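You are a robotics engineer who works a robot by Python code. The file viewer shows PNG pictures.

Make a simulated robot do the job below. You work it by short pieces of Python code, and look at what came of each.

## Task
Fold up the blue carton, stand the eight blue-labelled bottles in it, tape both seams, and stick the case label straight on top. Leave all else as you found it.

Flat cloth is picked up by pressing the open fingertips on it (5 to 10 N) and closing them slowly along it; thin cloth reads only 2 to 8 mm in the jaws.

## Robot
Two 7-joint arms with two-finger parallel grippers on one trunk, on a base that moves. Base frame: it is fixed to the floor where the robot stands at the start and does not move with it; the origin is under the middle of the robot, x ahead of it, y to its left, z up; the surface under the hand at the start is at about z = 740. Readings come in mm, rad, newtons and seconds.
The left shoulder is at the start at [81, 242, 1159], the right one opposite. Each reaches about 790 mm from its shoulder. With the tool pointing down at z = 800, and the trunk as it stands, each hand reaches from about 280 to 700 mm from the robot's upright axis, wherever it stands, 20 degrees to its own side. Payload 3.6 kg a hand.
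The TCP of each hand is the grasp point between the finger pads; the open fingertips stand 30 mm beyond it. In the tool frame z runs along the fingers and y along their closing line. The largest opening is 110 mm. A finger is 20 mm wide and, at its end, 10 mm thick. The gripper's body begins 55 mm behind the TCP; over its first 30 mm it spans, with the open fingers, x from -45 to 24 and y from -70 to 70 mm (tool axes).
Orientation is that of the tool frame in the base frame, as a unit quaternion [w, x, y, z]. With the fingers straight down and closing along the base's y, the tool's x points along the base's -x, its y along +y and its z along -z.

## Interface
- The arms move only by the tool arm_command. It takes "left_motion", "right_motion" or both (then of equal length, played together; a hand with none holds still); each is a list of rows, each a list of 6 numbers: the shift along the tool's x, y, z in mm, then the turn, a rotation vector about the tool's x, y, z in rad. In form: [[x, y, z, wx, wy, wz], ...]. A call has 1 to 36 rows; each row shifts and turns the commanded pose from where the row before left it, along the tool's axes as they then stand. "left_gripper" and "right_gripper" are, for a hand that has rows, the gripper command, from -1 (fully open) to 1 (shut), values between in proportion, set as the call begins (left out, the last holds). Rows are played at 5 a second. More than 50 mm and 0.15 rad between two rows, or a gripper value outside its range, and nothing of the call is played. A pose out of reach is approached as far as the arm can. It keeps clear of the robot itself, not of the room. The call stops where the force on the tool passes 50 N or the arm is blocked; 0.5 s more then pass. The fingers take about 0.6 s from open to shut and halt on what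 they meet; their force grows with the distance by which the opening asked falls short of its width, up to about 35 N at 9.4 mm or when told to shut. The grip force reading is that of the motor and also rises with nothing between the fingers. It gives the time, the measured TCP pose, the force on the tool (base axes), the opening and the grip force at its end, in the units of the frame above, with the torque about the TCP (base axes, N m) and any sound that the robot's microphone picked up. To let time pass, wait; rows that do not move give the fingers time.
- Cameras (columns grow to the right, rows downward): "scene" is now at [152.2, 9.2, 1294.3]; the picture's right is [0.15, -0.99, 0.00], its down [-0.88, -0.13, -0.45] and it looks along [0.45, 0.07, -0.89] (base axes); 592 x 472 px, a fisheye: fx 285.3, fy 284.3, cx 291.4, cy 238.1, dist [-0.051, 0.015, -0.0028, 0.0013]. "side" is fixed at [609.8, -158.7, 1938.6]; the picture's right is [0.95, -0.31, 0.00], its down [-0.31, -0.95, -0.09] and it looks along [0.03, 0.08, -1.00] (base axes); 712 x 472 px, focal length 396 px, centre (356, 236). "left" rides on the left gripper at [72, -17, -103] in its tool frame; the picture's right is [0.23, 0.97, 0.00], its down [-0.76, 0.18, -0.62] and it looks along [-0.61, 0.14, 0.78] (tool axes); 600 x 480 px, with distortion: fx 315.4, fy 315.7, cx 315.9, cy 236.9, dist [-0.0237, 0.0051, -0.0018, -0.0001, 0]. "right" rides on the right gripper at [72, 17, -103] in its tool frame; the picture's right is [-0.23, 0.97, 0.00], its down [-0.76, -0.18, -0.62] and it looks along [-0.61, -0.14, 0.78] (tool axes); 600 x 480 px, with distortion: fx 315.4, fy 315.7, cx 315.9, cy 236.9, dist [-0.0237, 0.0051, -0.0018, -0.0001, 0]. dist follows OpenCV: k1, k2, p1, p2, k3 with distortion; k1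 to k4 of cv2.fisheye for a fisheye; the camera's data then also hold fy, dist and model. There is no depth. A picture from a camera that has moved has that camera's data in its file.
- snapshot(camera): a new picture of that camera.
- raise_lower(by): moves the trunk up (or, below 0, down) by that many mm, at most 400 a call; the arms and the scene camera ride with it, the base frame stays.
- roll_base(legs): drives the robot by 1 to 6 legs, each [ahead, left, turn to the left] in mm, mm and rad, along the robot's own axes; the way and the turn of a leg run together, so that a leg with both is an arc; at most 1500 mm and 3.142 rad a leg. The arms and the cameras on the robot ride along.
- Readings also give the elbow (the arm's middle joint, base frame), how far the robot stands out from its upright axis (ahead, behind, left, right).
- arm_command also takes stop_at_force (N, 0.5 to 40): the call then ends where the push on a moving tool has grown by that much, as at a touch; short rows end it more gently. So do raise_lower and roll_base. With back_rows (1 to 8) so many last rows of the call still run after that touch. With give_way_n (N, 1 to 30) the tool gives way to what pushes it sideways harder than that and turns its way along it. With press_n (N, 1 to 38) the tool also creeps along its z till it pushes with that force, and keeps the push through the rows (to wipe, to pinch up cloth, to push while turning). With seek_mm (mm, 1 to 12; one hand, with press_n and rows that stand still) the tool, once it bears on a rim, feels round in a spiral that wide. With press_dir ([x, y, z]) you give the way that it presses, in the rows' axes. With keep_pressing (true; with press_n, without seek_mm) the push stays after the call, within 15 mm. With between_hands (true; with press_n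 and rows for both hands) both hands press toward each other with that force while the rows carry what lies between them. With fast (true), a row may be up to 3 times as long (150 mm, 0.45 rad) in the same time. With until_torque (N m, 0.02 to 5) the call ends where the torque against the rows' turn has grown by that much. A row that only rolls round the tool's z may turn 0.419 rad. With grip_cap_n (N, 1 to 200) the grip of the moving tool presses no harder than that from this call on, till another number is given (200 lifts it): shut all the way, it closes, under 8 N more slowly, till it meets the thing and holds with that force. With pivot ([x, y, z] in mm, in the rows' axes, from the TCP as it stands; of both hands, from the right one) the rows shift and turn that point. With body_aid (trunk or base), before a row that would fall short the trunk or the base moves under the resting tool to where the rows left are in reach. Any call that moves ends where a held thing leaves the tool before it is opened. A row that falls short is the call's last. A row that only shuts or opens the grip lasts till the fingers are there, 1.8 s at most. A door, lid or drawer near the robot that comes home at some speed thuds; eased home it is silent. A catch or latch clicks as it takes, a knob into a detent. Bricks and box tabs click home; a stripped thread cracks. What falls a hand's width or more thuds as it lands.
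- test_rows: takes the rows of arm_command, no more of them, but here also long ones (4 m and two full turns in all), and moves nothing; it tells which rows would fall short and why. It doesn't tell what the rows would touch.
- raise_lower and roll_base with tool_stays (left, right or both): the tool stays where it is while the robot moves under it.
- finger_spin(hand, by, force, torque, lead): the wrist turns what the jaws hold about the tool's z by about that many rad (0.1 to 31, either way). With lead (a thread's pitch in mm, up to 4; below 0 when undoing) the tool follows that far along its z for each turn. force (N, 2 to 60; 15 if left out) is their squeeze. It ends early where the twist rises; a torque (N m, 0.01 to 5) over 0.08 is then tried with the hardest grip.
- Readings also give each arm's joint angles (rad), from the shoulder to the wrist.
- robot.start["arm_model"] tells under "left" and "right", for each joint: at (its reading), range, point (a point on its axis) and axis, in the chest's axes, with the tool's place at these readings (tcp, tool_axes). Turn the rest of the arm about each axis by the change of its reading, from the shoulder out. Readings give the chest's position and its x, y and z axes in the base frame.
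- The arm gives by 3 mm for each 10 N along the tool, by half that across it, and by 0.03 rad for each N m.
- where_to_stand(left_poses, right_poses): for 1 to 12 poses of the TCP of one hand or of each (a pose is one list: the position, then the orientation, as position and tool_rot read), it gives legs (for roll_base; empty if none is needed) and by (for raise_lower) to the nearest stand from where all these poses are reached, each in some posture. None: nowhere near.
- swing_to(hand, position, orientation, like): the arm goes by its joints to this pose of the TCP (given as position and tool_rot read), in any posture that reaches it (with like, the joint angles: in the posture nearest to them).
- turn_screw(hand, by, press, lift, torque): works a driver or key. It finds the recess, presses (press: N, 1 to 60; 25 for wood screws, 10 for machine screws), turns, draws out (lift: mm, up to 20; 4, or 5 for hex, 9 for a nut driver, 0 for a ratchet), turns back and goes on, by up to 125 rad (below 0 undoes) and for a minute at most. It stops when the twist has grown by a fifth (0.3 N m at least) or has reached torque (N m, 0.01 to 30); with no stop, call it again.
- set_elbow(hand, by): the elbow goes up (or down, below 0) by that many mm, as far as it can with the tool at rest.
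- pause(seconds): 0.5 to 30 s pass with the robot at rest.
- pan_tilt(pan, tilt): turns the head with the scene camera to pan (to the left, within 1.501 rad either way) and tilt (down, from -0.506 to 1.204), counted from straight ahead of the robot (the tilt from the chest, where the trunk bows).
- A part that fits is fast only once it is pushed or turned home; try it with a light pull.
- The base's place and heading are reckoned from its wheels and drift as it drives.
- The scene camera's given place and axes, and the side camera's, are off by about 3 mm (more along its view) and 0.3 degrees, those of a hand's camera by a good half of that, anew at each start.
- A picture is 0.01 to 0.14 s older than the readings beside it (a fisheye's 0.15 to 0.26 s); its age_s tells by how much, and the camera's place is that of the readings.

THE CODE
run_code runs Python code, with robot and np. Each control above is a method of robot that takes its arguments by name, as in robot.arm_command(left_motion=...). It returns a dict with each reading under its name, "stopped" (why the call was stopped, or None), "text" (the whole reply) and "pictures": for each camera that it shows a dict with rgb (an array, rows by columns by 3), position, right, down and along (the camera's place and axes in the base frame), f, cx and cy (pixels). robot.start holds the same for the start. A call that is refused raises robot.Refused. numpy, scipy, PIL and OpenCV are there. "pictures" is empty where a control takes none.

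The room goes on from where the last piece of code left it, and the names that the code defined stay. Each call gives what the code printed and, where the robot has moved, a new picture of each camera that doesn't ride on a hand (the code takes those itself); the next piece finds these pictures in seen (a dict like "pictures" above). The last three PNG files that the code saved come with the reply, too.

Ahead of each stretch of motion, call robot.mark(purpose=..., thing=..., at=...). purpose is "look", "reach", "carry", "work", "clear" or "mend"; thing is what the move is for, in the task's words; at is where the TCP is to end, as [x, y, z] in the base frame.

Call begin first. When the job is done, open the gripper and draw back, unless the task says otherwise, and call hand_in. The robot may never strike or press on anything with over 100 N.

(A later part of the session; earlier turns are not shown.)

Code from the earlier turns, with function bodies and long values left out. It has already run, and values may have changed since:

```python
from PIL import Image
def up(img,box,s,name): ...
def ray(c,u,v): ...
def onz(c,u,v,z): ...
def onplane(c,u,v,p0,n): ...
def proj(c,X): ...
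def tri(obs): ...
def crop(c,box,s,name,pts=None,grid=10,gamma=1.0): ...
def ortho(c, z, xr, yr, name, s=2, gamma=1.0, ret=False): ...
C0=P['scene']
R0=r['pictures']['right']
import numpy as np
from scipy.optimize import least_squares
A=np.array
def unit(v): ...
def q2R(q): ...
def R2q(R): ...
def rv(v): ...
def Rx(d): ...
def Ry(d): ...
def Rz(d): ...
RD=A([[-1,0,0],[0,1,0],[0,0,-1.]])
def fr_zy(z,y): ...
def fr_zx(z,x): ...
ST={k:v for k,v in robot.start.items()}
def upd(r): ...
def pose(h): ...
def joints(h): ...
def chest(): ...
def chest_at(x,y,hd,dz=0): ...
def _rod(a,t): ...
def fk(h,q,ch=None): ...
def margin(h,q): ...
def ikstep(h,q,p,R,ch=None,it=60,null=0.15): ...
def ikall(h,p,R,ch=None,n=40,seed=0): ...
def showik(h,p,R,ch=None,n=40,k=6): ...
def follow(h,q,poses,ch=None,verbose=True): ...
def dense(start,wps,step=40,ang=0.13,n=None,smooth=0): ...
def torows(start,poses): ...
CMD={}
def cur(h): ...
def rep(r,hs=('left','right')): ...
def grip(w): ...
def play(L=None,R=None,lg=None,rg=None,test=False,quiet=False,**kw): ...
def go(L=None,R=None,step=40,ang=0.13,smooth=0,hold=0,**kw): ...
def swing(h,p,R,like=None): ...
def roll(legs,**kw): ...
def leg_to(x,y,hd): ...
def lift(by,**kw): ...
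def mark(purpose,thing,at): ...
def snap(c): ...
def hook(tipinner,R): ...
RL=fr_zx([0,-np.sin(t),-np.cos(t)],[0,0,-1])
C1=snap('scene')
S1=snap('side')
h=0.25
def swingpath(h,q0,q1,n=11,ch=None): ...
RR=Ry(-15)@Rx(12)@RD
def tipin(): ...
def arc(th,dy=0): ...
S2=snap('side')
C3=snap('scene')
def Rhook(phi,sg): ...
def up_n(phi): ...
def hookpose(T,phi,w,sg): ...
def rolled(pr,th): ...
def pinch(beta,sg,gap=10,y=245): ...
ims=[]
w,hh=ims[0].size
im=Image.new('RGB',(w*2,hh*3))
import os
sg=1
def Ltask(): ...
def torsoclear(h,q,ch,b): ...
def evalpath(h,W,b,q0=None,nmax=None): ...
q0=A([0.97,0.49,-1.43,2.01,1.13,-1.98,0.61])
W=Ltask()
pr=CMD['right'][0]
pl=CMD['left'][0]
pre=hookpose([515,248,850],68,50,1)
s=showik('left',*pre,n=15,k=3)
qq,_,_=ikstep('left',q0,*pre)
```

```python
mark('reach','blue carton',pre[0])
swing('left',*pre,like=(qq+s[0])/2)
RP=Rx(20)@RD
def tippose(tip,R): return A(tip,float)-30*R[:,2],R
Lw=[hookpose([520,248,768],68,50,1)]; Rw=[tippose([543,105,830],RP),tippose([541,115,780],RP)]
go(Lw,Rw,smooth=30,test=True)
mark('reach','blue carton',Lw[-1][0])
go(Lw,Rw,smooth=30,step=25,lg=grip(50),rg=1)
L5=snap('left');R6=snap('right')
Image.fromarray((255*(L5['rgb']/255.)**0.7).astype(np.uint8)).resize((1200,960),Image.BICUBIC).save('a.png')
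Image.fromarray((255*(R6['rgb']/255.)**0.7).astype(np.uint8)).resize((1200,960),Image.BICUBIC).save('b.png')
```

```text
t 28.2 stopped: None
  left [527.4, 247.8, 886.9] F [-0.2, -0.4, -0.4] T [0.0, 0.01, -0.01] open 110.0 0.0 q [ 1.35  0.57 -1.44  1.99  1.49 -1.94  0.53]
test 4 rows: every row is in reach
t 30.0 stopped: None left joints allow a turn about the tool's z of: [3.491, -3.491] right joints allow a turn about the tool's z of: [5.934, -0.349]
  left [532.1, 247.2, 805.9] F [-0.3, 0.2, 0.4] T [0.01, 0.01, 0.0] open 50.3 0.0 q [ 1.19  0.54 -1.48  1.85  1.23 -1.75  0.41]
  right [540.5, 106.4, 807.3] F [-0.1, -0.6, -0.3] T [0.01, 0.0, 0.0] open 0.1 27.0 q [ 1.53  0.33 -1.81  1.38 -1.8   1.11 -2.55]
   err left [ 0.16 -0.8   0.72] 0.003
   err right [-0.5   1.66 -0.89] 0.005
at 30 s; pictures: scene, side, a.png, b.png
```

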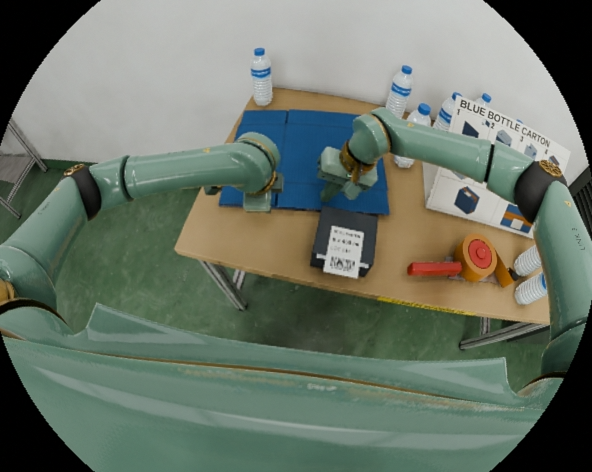

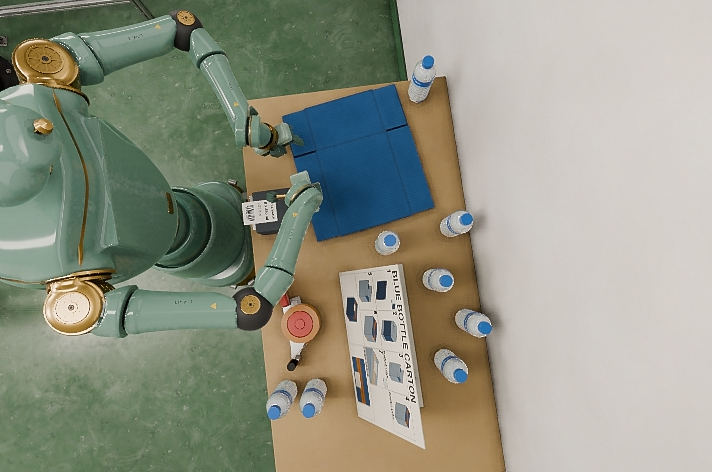

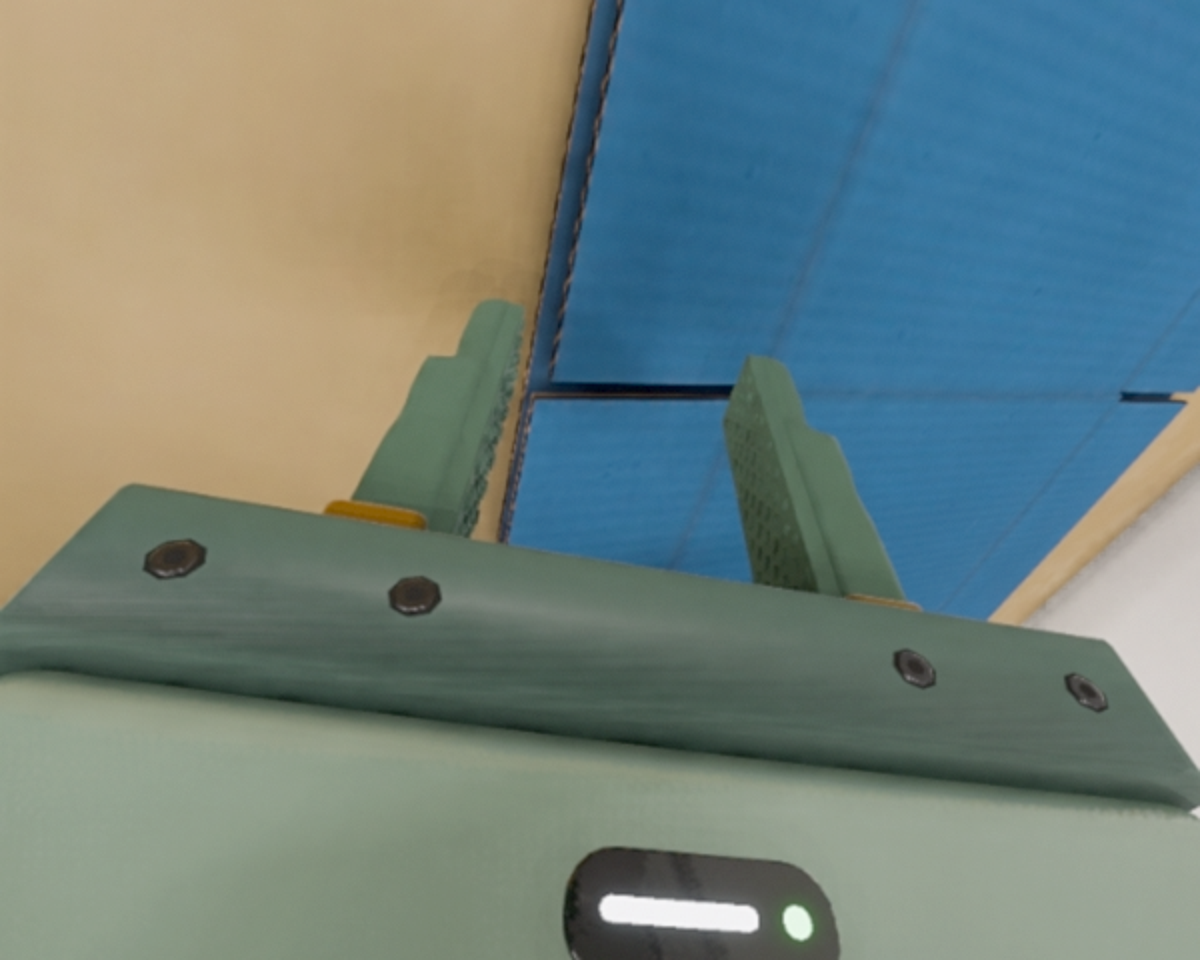

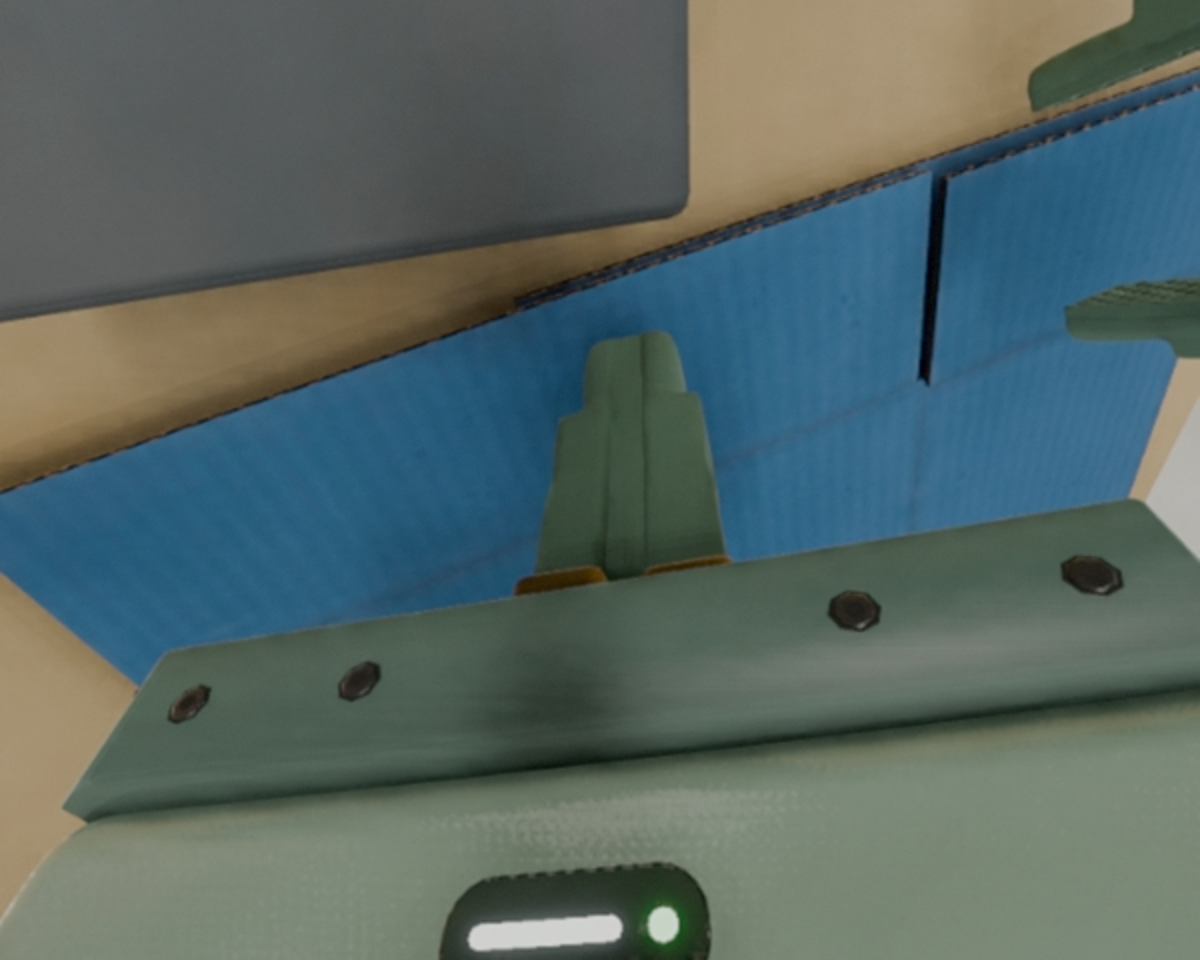

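```python
crop(L5,(245,130,305,230),10,'a.png',gamma=0.6)
crop(R6,(440,45,540,110),12,'b.png',gamma=0.6)
print('a corner',tri([(L5,276.5-h,191.2-h),(R6,474-h,89.3-h)]))
print('b corner',tri([(L5,266.7-h,199.7-h),(R6,465.5-h,87.5-h)]))
print('slot root',onz(R6,464.5,192,754))
print('a edge',onz(L5,312,0,751.5),onz(L5,294,100,752.5))
print('d edge (bottom)',onz(L5,295.5,0,740),onz(L5,278,100,740),onz(L5,263,190,740), onz(R6,257,149.5,740))
print('a crease',onz(L5,460,0,751),onz(L5,395,158,753.5))
p,Rm=pose('left'); T=p-25*Rm[:,1]+30*Rm[:,2]; print('T',T,proj(L5,[T+10*Rm[:,0],T-10*Rm[:,0]]),proj(R6,[T+10*Rm[:,0],T-10*Rm[:,0]]))
```

```text
a corner (array([533.98, 228.53, 753.24]), [2.0, 2.0])
b corner (array([530.25, 222.49, 752.94]), [3.0, 3.0])
slot root [606.1  226.38 754.  ]
a edge [532.65 316.53 751.5 ] [532.57 278.16 752.5 ]
d edge (bottom) [530.   314.67 740.  ] [529.28 273.47 740.  ] [528.72 221.19 740.  ] [530.36  98.18 740.  ]
a crease [604.97 332.07 751.  ] [603.15 252.5  753.5 ]
T [520.12 247.1  768.73] [[270.77 157.  ]
 [264.94 194.4 ]] [[540.31  45.96]
 [509.73  57.15]]
at 30 s; pictures: a.png, b.png
```

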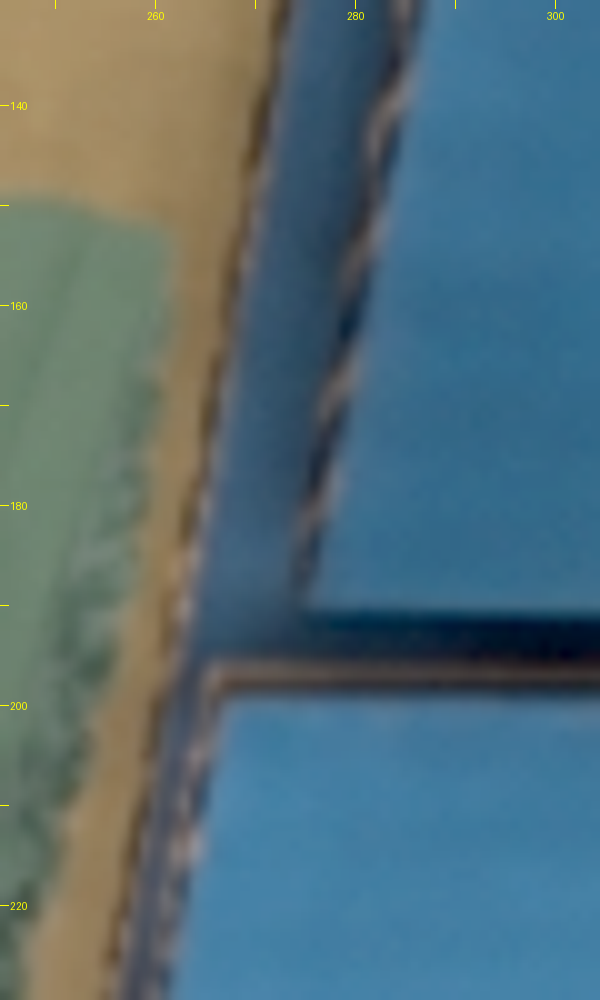

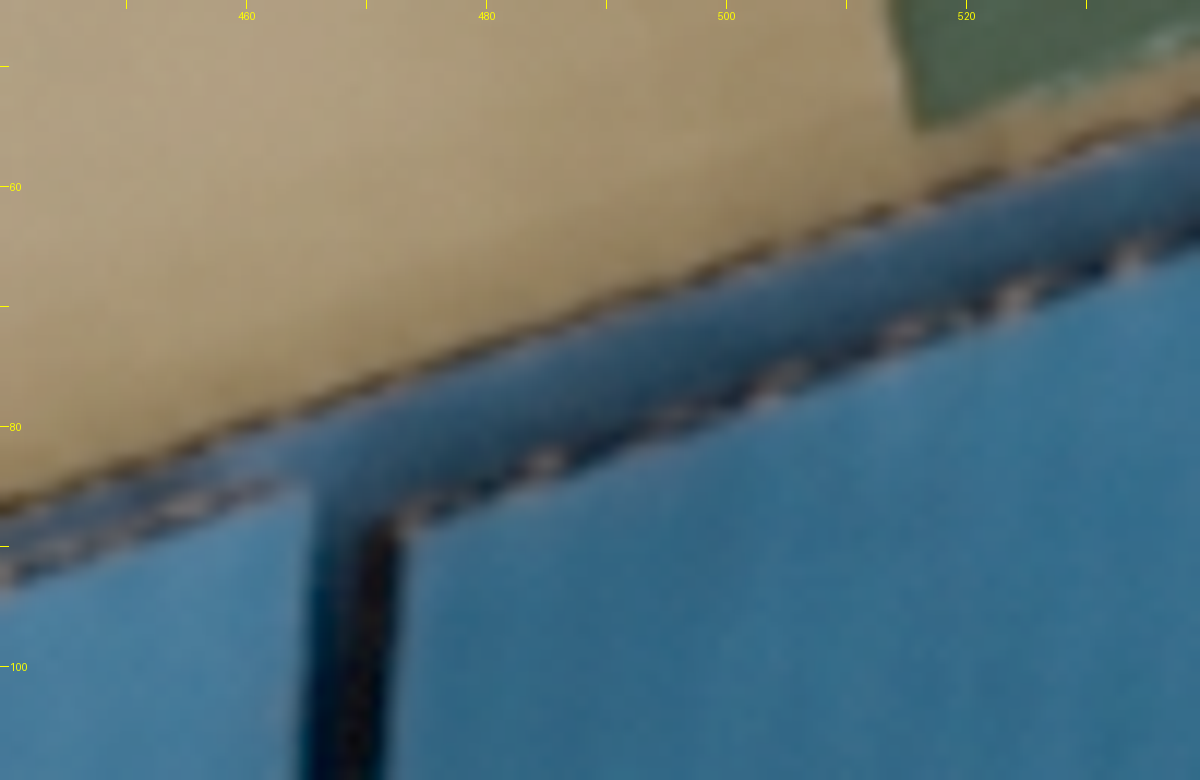

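```python
def toolcam(c,p,Rm):
    d=dict(c); d['position']=Rm.T@(c['position']-p)
    for k in('right','down','along'): d[k]=Rm.T@c[k]
    return d
cl=toolcam(L5,*pose('left')); cr=toolcam(R6,*pose('right'))
print(cl['position'],cr['position'])
obsL=[([10,-55,30],(193,139)),([-10,-55,30],(193,178.5)),([10,55,30],(432.5,191)),([-10,55,30],(417.5,221.5)),([10,-25.15,30],(262.3,152.3)),([10,25.15,30],(376,177.5)),([-10,25.15,30],(362.5,209))]
obsR=[([10,-55,30],(202.5,194.5)),([-10,-55,30],(217.5,226)),([10,55,30],(440.5,142.5)),([-10,55,30],(440.5,181))]
OFF={}
for nm,c,obs in(('left',cl,obsL),('right',cr,obsR)):
    X=A([o[0] for o in obs],float); U=A([o[1] for o in obs])-h
    print(nm,(proj(c,X)-U).round(1).tolist())
    f=lambda t:(proj(c,X-t)-U).ravel()
    o=least_squares(f,np.zeros(3)); OFF[nm]=o.x; print(' offset',o.x,o.fun.round(1))
```

```text
[  73.37  -19.12 -103.8 ] [  71.41   16.93 -105.56]
left [[10.2, 3.7], [9.7, 3.7], [1.2, 1.6], [-0.9, 3.3], [8.4, 4.9], [0.1, 2.5], [0.2, 5.0]]
 offset [-3.7   2.92  4.51] [ 0.3 -2.   0.5  0.2  1.9 -1.4 -1.   1.7  1.7  0.  -1.7 -1.1 -2.   3. ]
right [[-1.5, -8.6], [0.5, -7.4], [-8.4, -6.9], [-8.1, -5.3]]
 offset [ 0.78 -1.77  6.22] [-1.1 -1.4  1.4  0.2  0.1 -0.6 -0.3  1.8]
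at 30 s; pictures: none, as the robot has not moved
```

```python
TC={}
for nm,c,obs,nom in(('left',cl,obsL,[72,-17,-103]),('right',cr,obsR,[72,17,-103])):
    X=A([o[0] for o in obs],float); U=A([o[1] for o in obs])-h
    c=dict(c); c['position']=A(nom,float)
    def f(t):
        Y=X.copy(); Y[:,1]+=np.sign(Y[:,1])*t[3]; Y[:,0]*=t[4]/10; Y[:,2]-=t[5]
        return np.r_[(proj(c,Y-t[:3])-U).ravel(),t[:3]*0.7,(t[4]-10)*0.3,t[5]*0.7]
    o=least_squares(f,A([0,0,0,2,10,0.])); print(nm,o.x,o.fun.round(1))
    c['position']=c['position']+o.x[:3]; TC[nm]=c
def hc(hn,pic=None,pr=None):
    pic=pic or snap(hn); p,Rm=pr or pose(hn); d=dict(pic); t=TC[hn]
    d['position']=p+Rm@t['position']
    return d
L5c=hc('left',L5);R6c=hc('right',R6)
print('a corner',tri([(L5c,275.8,190.5),(R6c,473,89.3)]))
print('b corner',tri([(L5c,266.6,199.2),(R6c,465.2,85)]))
print('a edge',onz(L5c,312,0,751.5),onz(L5c,287,130,753))
print('d edge (bottom)',onz(L5c,295.5,0,740),onz(L5c,271.5,130,740),onz(L5c,262,190,740))
print('a crease',onz(L5c,460,0,751),onz(L5c,395,158,753.5))
```

```text
left [-0.35  0.39 -0.17  1.61  9.49 -0.17] [ 0.3 -0.6  0.5 -1.7  0.9 -0.4 -0.5  0.1 -0.5  0.9 -0.7  0.3  0.   1.7 -0.2  0.3 -0.1 -0.2 -0.1]
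right [ 1.42 -1.5   0.61  1.13  9.54  0.61] [-0.9 -0.4  0.5 -0.9  0.2  0.6 -0.2  0.3  1.  -1.1  0.4 -0.1  0.4]
a corner (array([533.98, 226.72, 751.91]), [0.7, 0.7])
b corner (array([529.68, 220.95, 751.97]), [0.5, 0.5])
a edge [535.37 314.8  751.5 ] [534.36 262.03 753.  ]
d edge (bottom) [532.7  312.94 740.  ] [531.02 256.14 740.  ] [530.8  219.24 740.  ]
a crease [607.86 330.38 751.  ] [606.05 250.61 753.5 ]
at 30 s; pictures: none, as the robot has not moved
```

```python
def Tleft():
    p,Rm=pose('left'); return p-ST['left_opening']/2*Rm[:,1]+30*Rm[:,2]
mark('reach','blue carton',hookpose([532,248,745],68,50,1)[0])
r=play(L=dense(cur('left'),[hookpose([531.5,248,752],68,50,1)],n=5)+[hookpose([531.5,248,752],68,50,1)]*2,R=dense(cur('right'),[tippose([541,115,757],RP)],n=3)+dense(tippose([541,115,757],RP),[tippose([541,115,747],RP)],n=3))
print(Tleft())
r=go(L=[hookpose([531.5,248,741],68,50,1)],step=2,stop_at_force=2.5)
print(Tleft())
L6=hc('left');R7=hc('right')
crop(L6,(220,100,340,240),8,'a.png',gamma=0.6)
crop(R7,(400,0,600,150),6,'b.png',gamma=0.6)
```

```text
t 31.5 stopped: None left joints allow a turn about the tool's z of: [3.491, -3.491] right joints allow a turn about the tool's z of: [6.109, -0.349]
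  left [541.9, 247.3, 790.0] F [-0.6, -0.3, 0.7] T [0.03, 0.01, -0.01] open 50.3 0.0 q [ 1.17  0.52 -1.48  1.77  1.18 -1.68  0.34]
  right [541.7, 105.5, 780.8] F [-1.8, -1.6, 13.8] T [0.01, -0.01, -0.02] open 0.1 27.3 q [ 1.47  0.31 -1.82  1.32 -1.8   1.07 -2.57]
   err left [-1.54 -0.7   0.82] 0.006
   err right [0.7  0.76 5.61] 0.006
[529.83 247.1  752.76]
t 33.3 stopped: stopped in row 6 (left hand): the force on the tool changed by as much as was asked; the commanded pose now lies on the row's line, as far along as the tool got left joints allow a turn about the tool's z of: [3.491, -3.491] stopped in row 6 (left hand): the force on the tool changed by as much as was asked; the commanded pose now lies on the row's line, as far along as the tool got
  left [541.7, 247.8, 781.7] F [0.3, -0.2, 1.2] T [0.01, 0.01, 0.01] open 50.3 0.2 q [ 1.16  0.52 -1.48  1.76  1.16 -1.66  0.34]
   err left [-1.74 -0.2   3.52] 0.005
[529.52 247.72 744.5 ]
at 33 s; pictures: scene, side, a.png, b.png
```

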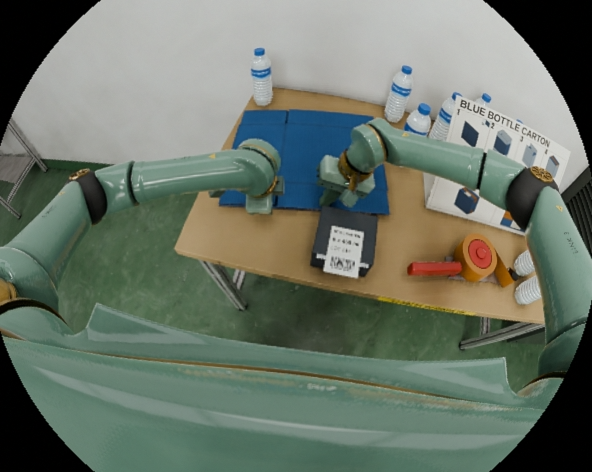

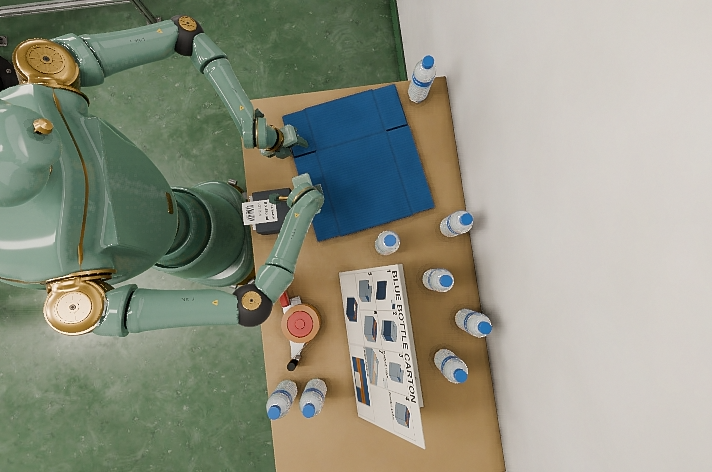

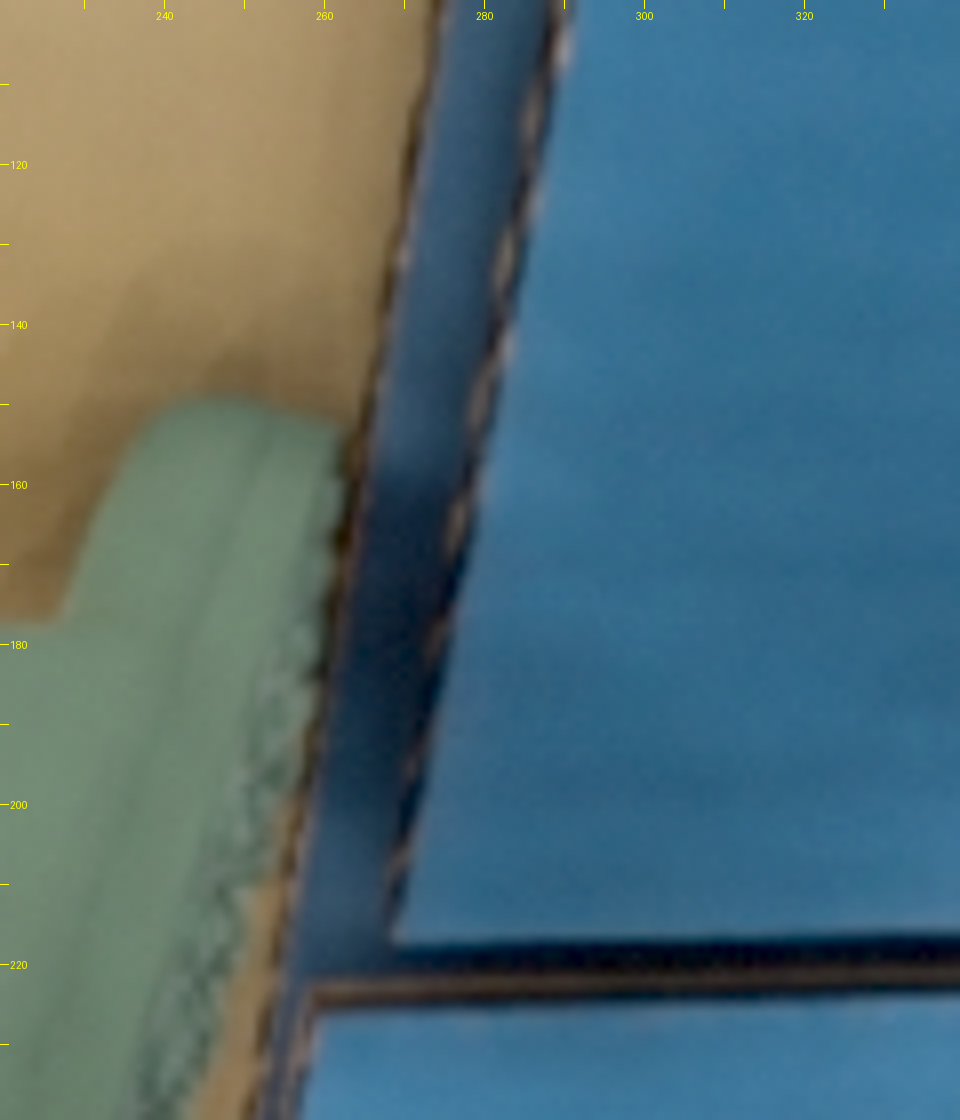

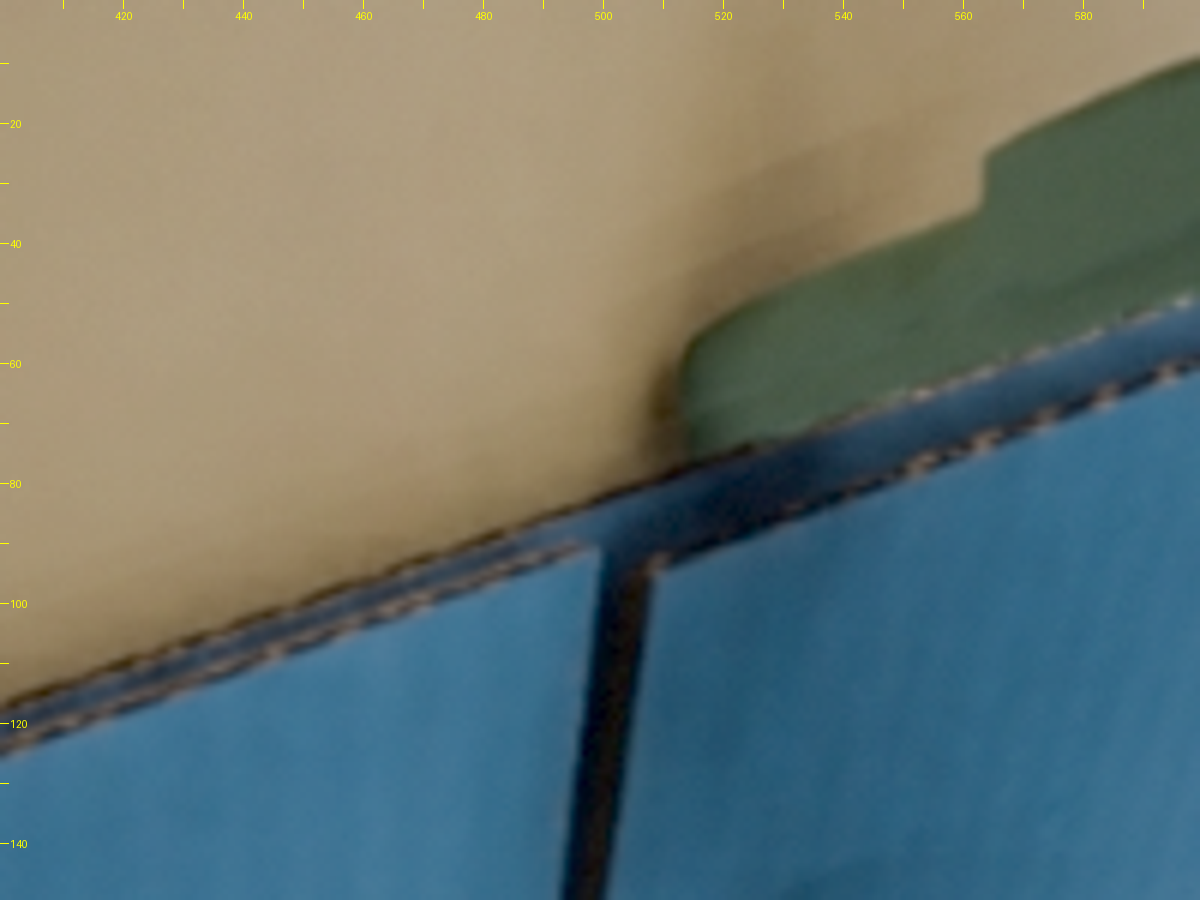

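```python
print('a corner',tri([(L6,268.8,216.7),(R7,508.3,95)]))
print('b corner',tri([(L6,259,225.5),(R7,499,90.5)]))
for z in (740,743.3,746): print(z,'d edge',onz(L6,266.5,150,z),onz(L6,263.8,150,z),onz(R7,500,83.3,z))
print('finger corner',tri([(L6,257,190),(R7,515,78)]))
p,Rm=pose('left'); T=Tleft(); print(proj(R7,[T-10*Rm[:,0],T-10*Rm[:,0]-10*Rm[:,1]]))
crop(R7,(230,60,520,220),5,'b.png',gamma=0.6)
```

```text
a corner (array([533.75, 226.89, 751.66]), [0.1, 0.1])
b corner (array([529.76, 221.06, 751.02]), [0.2, 0.2])
740 d edge [531.37 256.56 740.  ] [530.1  256.49 740.  ] [531.36 232.44 740.  ]
743.3 d edge [530.27 258.14 743.3 ] [529.03 258.07 743.3 ] [529.92 229.09 743.3 ]
746 d edge [529.37 259.43 746.  ] [528.16 259.36 746.  ] [528.73 226.35 746.  ]
finger corner (array([528.87, 237.57, 744.36]), [0.7, 0.7])
[[515.22  77.92]
 [511.91  58.24]]
at 33 s; pictures: b.png
```

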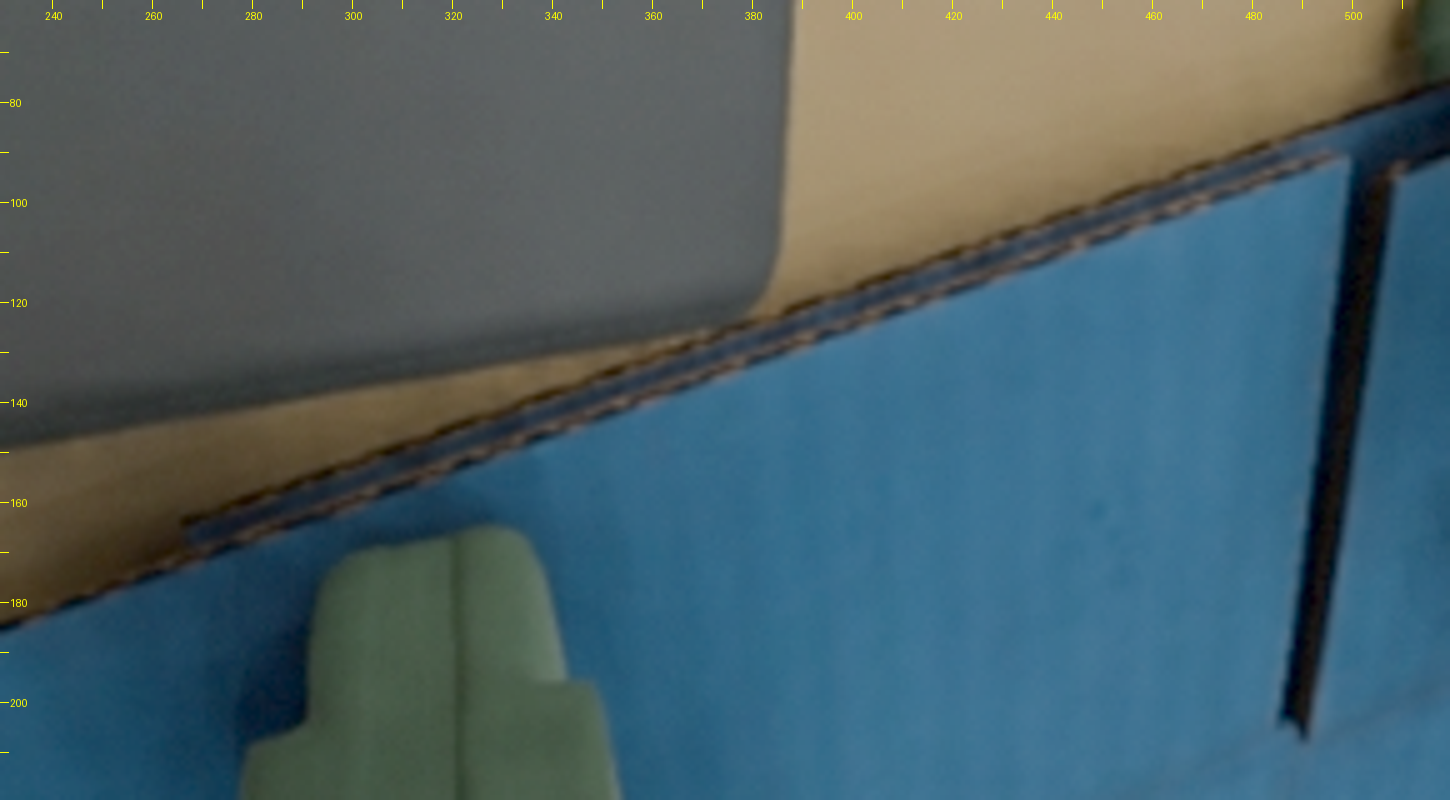

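```python
mark('work','blue carton',hookpose([537,248,745.4],75,50,1)[0])
r=play(L=[hookpose([529.6,248,745.4],72,50,1),hookpose([530,248,745.4],75,50,1)]+[hookpose([x,248,745.4],75,50,1) for x in (531.5,533,534.5,536,537.5)],stop_at_force=4)
print(Tleft())
L6=hc('left');R7=hc('right')
crop(L6,(220,100,340,240),8,'a.png',gamma=0.6)
crop(R7,(400,0,600,150),6,'b.png',gamma=0.6)
rep(r,('right',))
```

```text
t 35.0 stopped: None left joints allow a turn about the tool's z of: [3.316, -3.491]
  left [553.7, 248.8, 780.2] F [-2.6, -0.5, 1.0] T [0.02, 0.06, -0.03] open 50.3 0.6 q [ 1.19  0.49 -1.45  1.64  1.32 -1.65  0.22]
   err left [-0.18  0.8  -0.65] 0.005
[537.19 248.6  744.7 ]
t 35.0 stopped: None left joints allow a turn about the tool's z of: [3.316, -3.491]
  right [541.9, 106.0, 782.6] F [0.0, -0.4, 3.8] T [-0.01, -0.05, -0.04] open 0.1 27.2 q [ 1.48  0.31 -1.82  1.32 -1.8   1.07 -2.57]
at 35 s; pictures: scene, side, a.png, b.png
```

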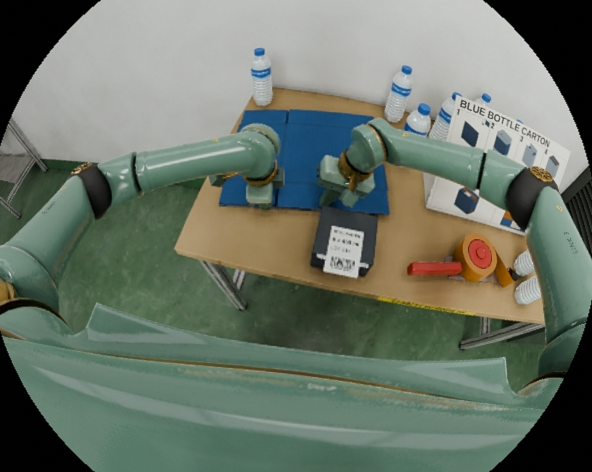

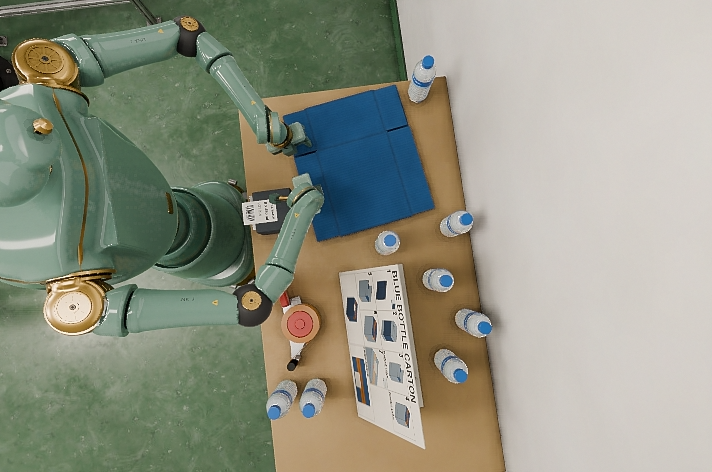

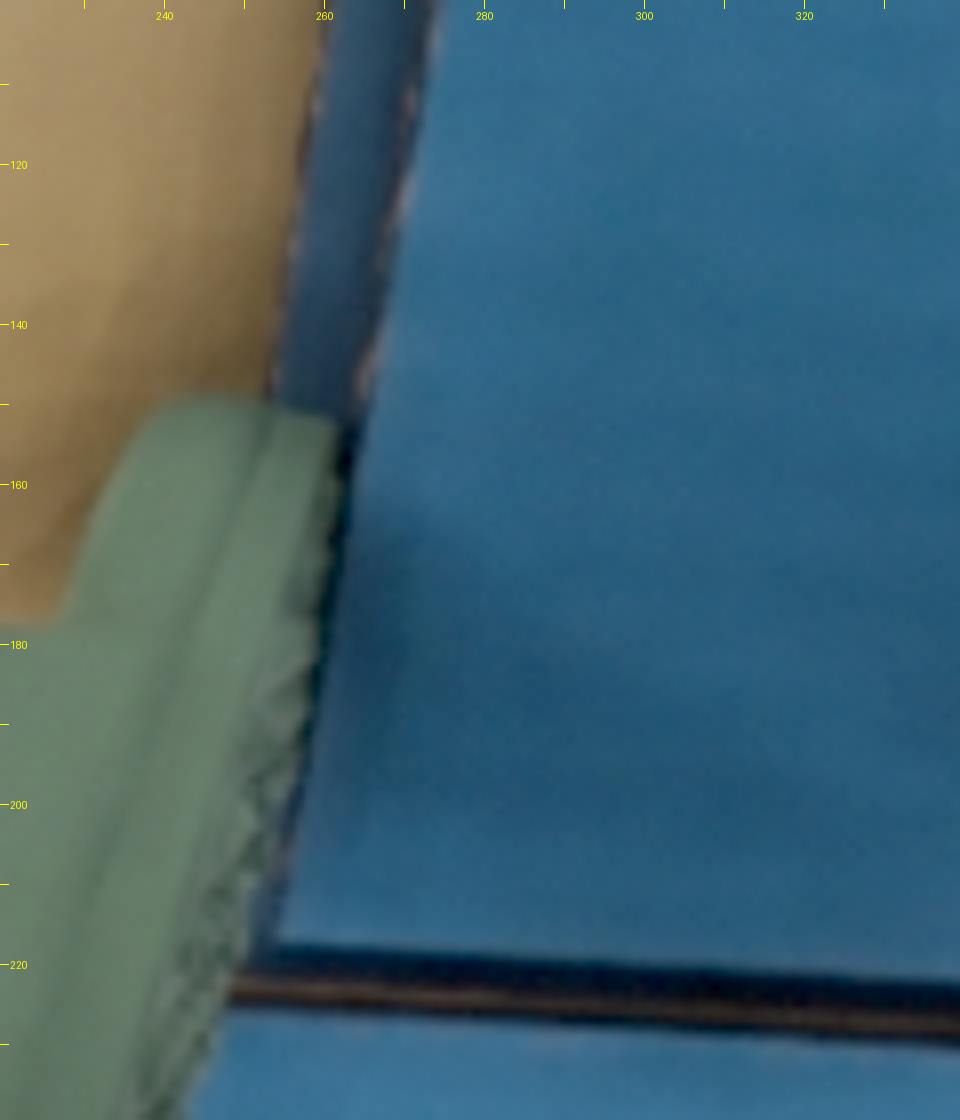

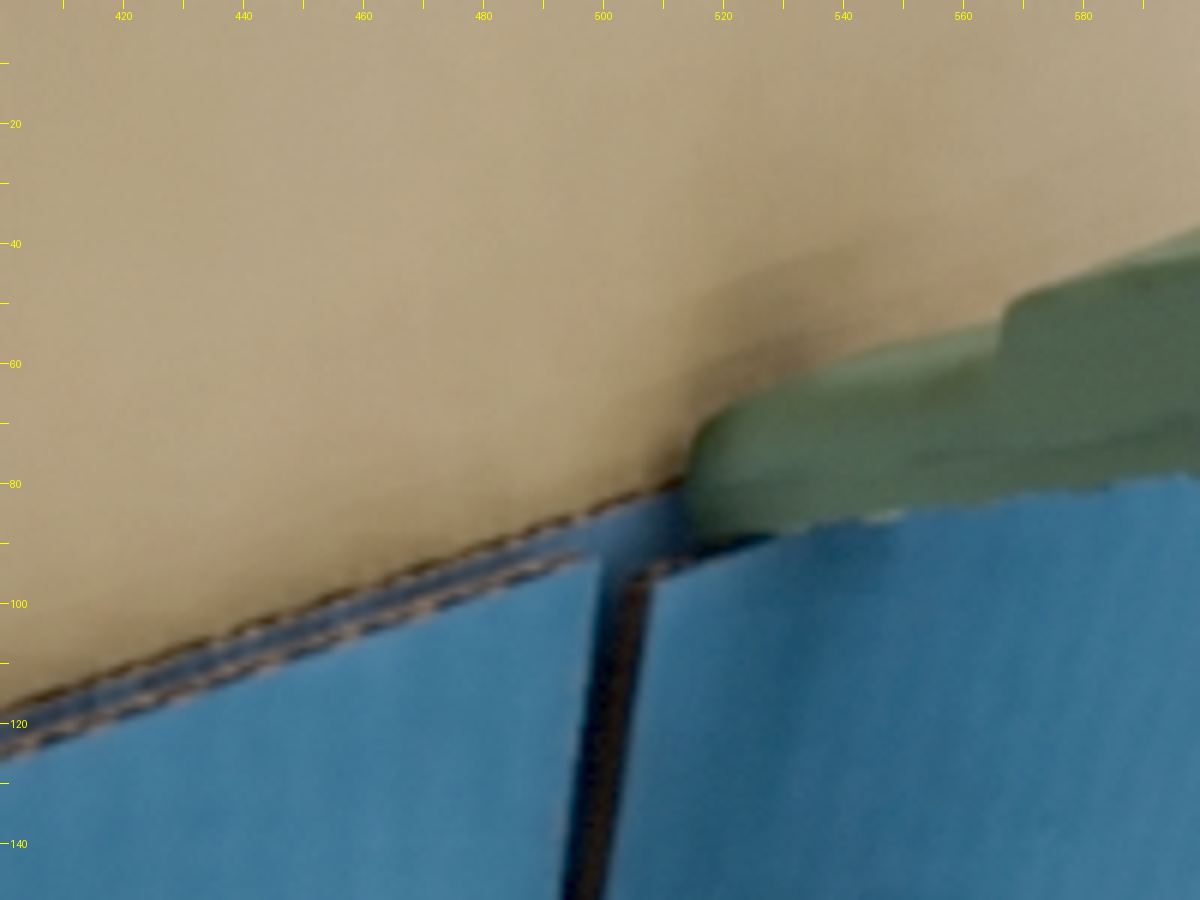

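```python
Hh=A([608.5,248,749.3])
def hk(beta,phi,o,bias,w=50):
    b=np.radians(beta);a=np.radians(phi)
    T=Hh+(72.3-bias)*A([-np.cos(b),0,np.sin(b)])+o*A([np.cos(a),0,-np.sin(a)])
    return hookpose(T,phi,w,1)
print(hk(0,75,4.1,0.2)[0],cur('left')[0])
CMD.pop('right'); pr=cur('right'); pin=(pr[0]+[0,0,-3],pr[1])
Lp=[hk(0,75,4.1,0.6),hk(2,74.5,4.1,1),hk(5,73,4.1,1.4),hk(8,71,4.1,1.7),hk(12,68,4.1,2),hk(16,64,4.3,2),hk(20,60,4.6,2),hk(25,55,5,2)]
mark('work','blue carton',Lp[-1][0])
r=play(L=Lp+[Lp[-1]]*2,R=[pin])
print(Tleft())
L6=hc('left');R7=hc('right')
crop(L6,(150,30,500,300),3.4,'a.png',gamma=0.6)
crop(R7,(300,0,600,260),4,'b.png',gamma=0.6)
```

```text
[553.84 248.   780.79] [553.88 248.   780.85]
t 37.1 stopped: None left_mean force: [-0.02, 0.18, 0.55] right_mean force: [0.93, -0.68, 8.83] left joints allow a turn about the tool's z of: [4.014, -3.491] right joints allow a turn about the tool's z of: [6.109, -0.349]
  left [551.4, 247.6, 813.0] F [-0.4, -0.2, -0.3] T [-0.01, 0.0, -0.03] open 50.3 0.1 q [ 1.16  0.55 -1.5   1.89  0.94 -1.72  0.46]
  right [542.9, 106.1, 782.4] F [0.1, -0.7, 8.0] T [-0.05, -0.02, -0.07] open 0.1 27.3 q [ 1.48  0.31 -1.82  1.32 -1.8   1.07 -2.57]
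   err left [ 0.47 -0.4  -0.83] 0.005
   err right [1.  0.1 2.8] 0.005
[548.16 247.5  773.99]
at 37 s; pictures: scene, side, a.png, b.png
```

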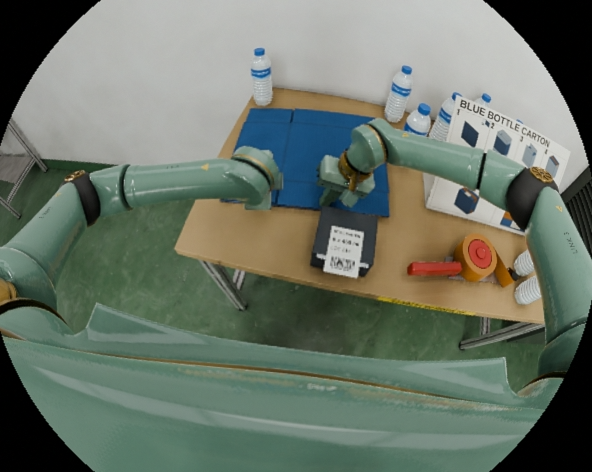

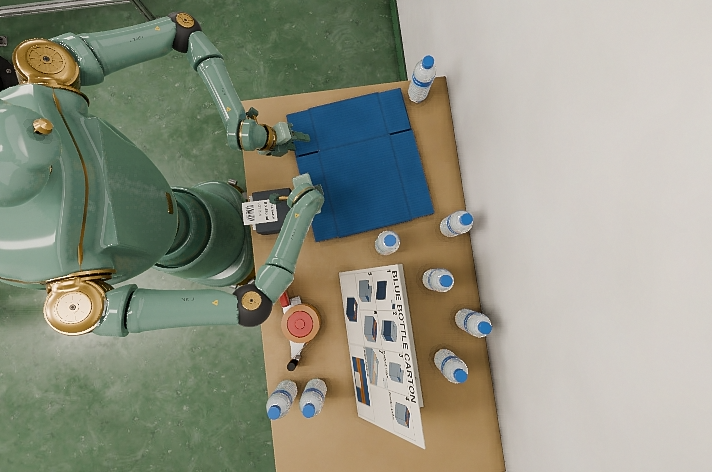

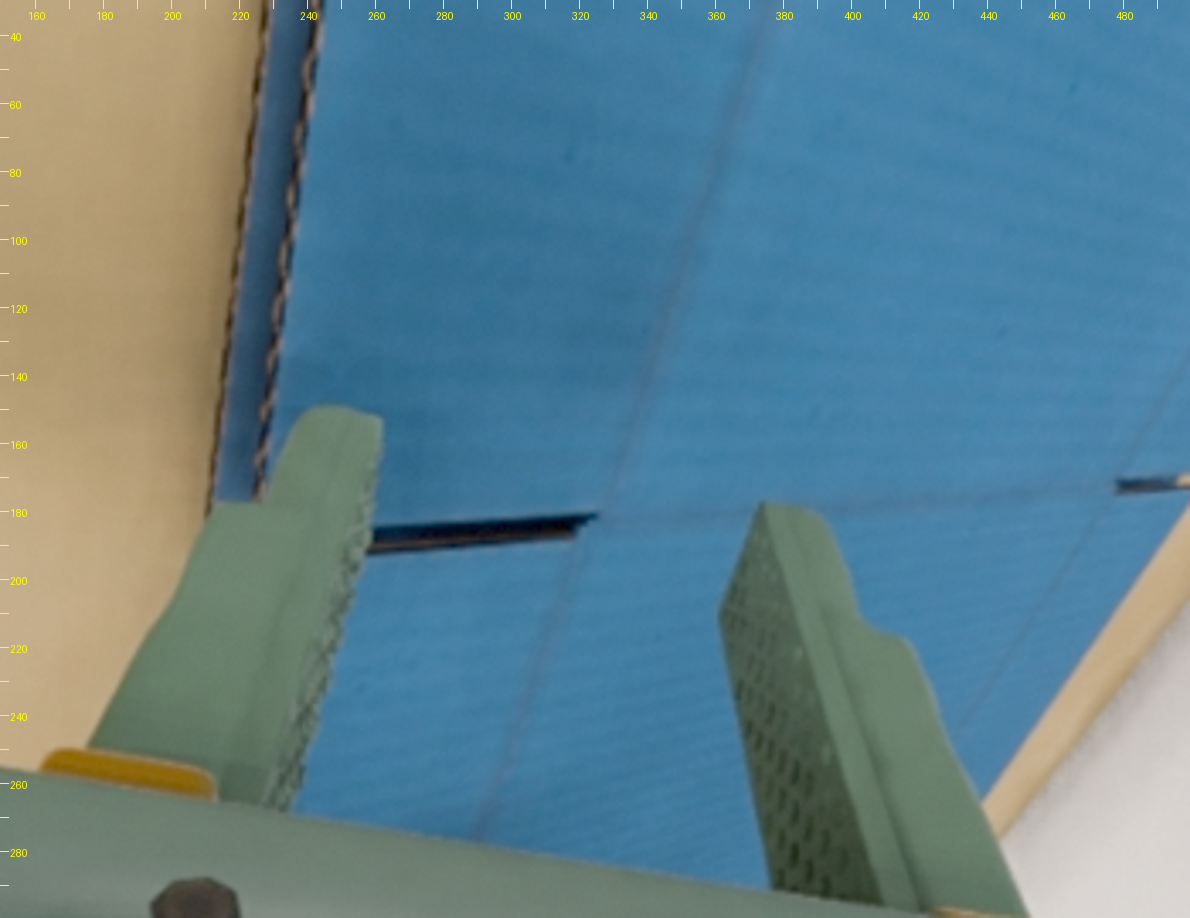

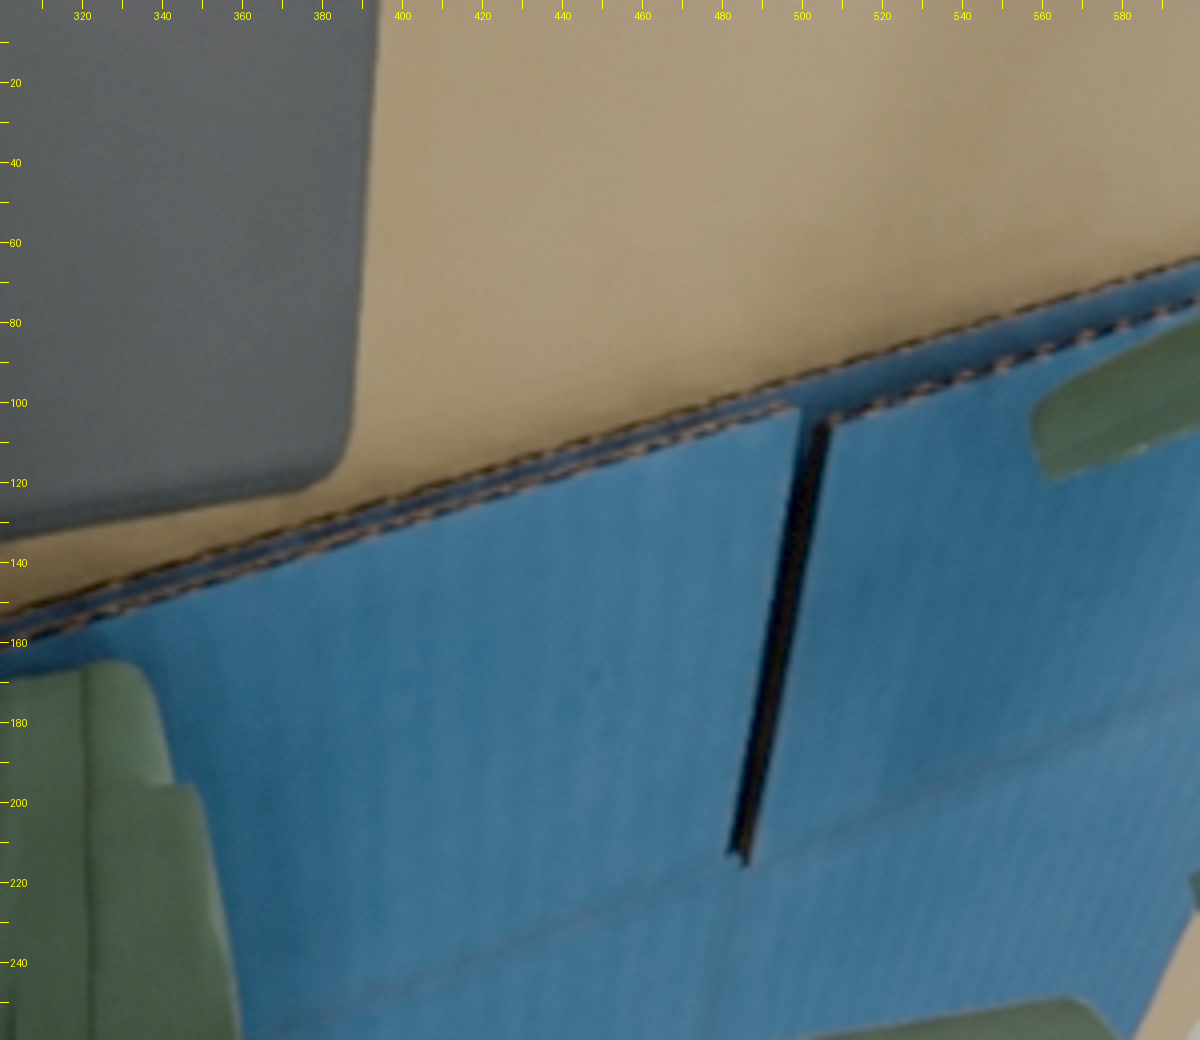

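```python
print('slot root a',tri([(L6,325,181.3),(R7,486,215.5)]))
print('a corner',onz(R7,507.5,106.3,751.7),'a edge',onz(L6,244,30,750.5),onz(L6,232,130,751.5))
print('d edge top',onz(L6,229,30,743.3),onz(L6,217,130,743.3))
print('crease',onz(L6,374,40,750),onz(L6,333,165,752), 'far slot',onz(L6,478,172,753))
```

```text
slot root a (array([610.43, 221.09, 751.74]), [0.7, 0.7])
a corner [541.52 227.06 751.7 ] a edge [544.06 299.36 750.5 ] [541.65 258.17 751.5 ]
d edge top [540.91 297.41 743.3 ] [537.71 254.66 743.3 ]
crease [617.26 304.82 750.  ] [612.11 233.42 752.  ] far slot [827.04 205.86 753.  ]
at 37 s; pictures: none, as the robot has not moved
```

```python
CO=A([610.6,221.1,0]); CY=Rz(-4)
def cw(pr): return CO+CY@pr[0],CY@pr[1]
def hp(x,z,phi,w=50,y=25): return cw(hookpose([x,y,z],phi,w,1))
pinp=tippose([638,185,755],RP)
mark('mend','blue carton',pinp[0])
go(L=[hp(-75,765,75),hp(-74,746,75)],R=[tippose([560,130,780],RP),tippose([630,180,775],RP),tippose([638,185,760],RP)],step=18,smooth=10,quiet=True)
r=play(R=[tippose([638,185,z],RP) for z in (755,751,747,745,745)])
print(Tleft(), CY.T@(Tleft()-CO))
L6=hc('left');R7=hc('right')
crop(L6,(220,100,340,240),8,'a.png',gamma=0.6)
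Image.fromarray(R7['rgb']).save('b.png')
print('a edge',CY.T@(onz(L6,284,130,751.5)-CO))
```

```text
t 40.5 stopped: None right hand out of reach, approached as far as the arm can: row 3 (row 3: joint 7 at its end (1 is at the shoulder); short by 3.0 mm and 0.0 rad) right joints allow a turn about the tool's z of: [5.934, 0.0]
  right [623.1, 166.2, 791.6] F [0.1, -0.2, 0.8] T [0.01, -0.02, -0.03] open 0.1 28.0 q [ 1.45 -0.12 -1.75  0.56 -1.63  1.24 -3.01]
   err right [-14.9   -8.54  18.41] 0.010
[538.78 250.82 753.33] [-73.72  24.63 753.33]
a edge [-67.26  45.26 751.5 ]
at 40 s; pictures: scene, side, a.png, b.png
```

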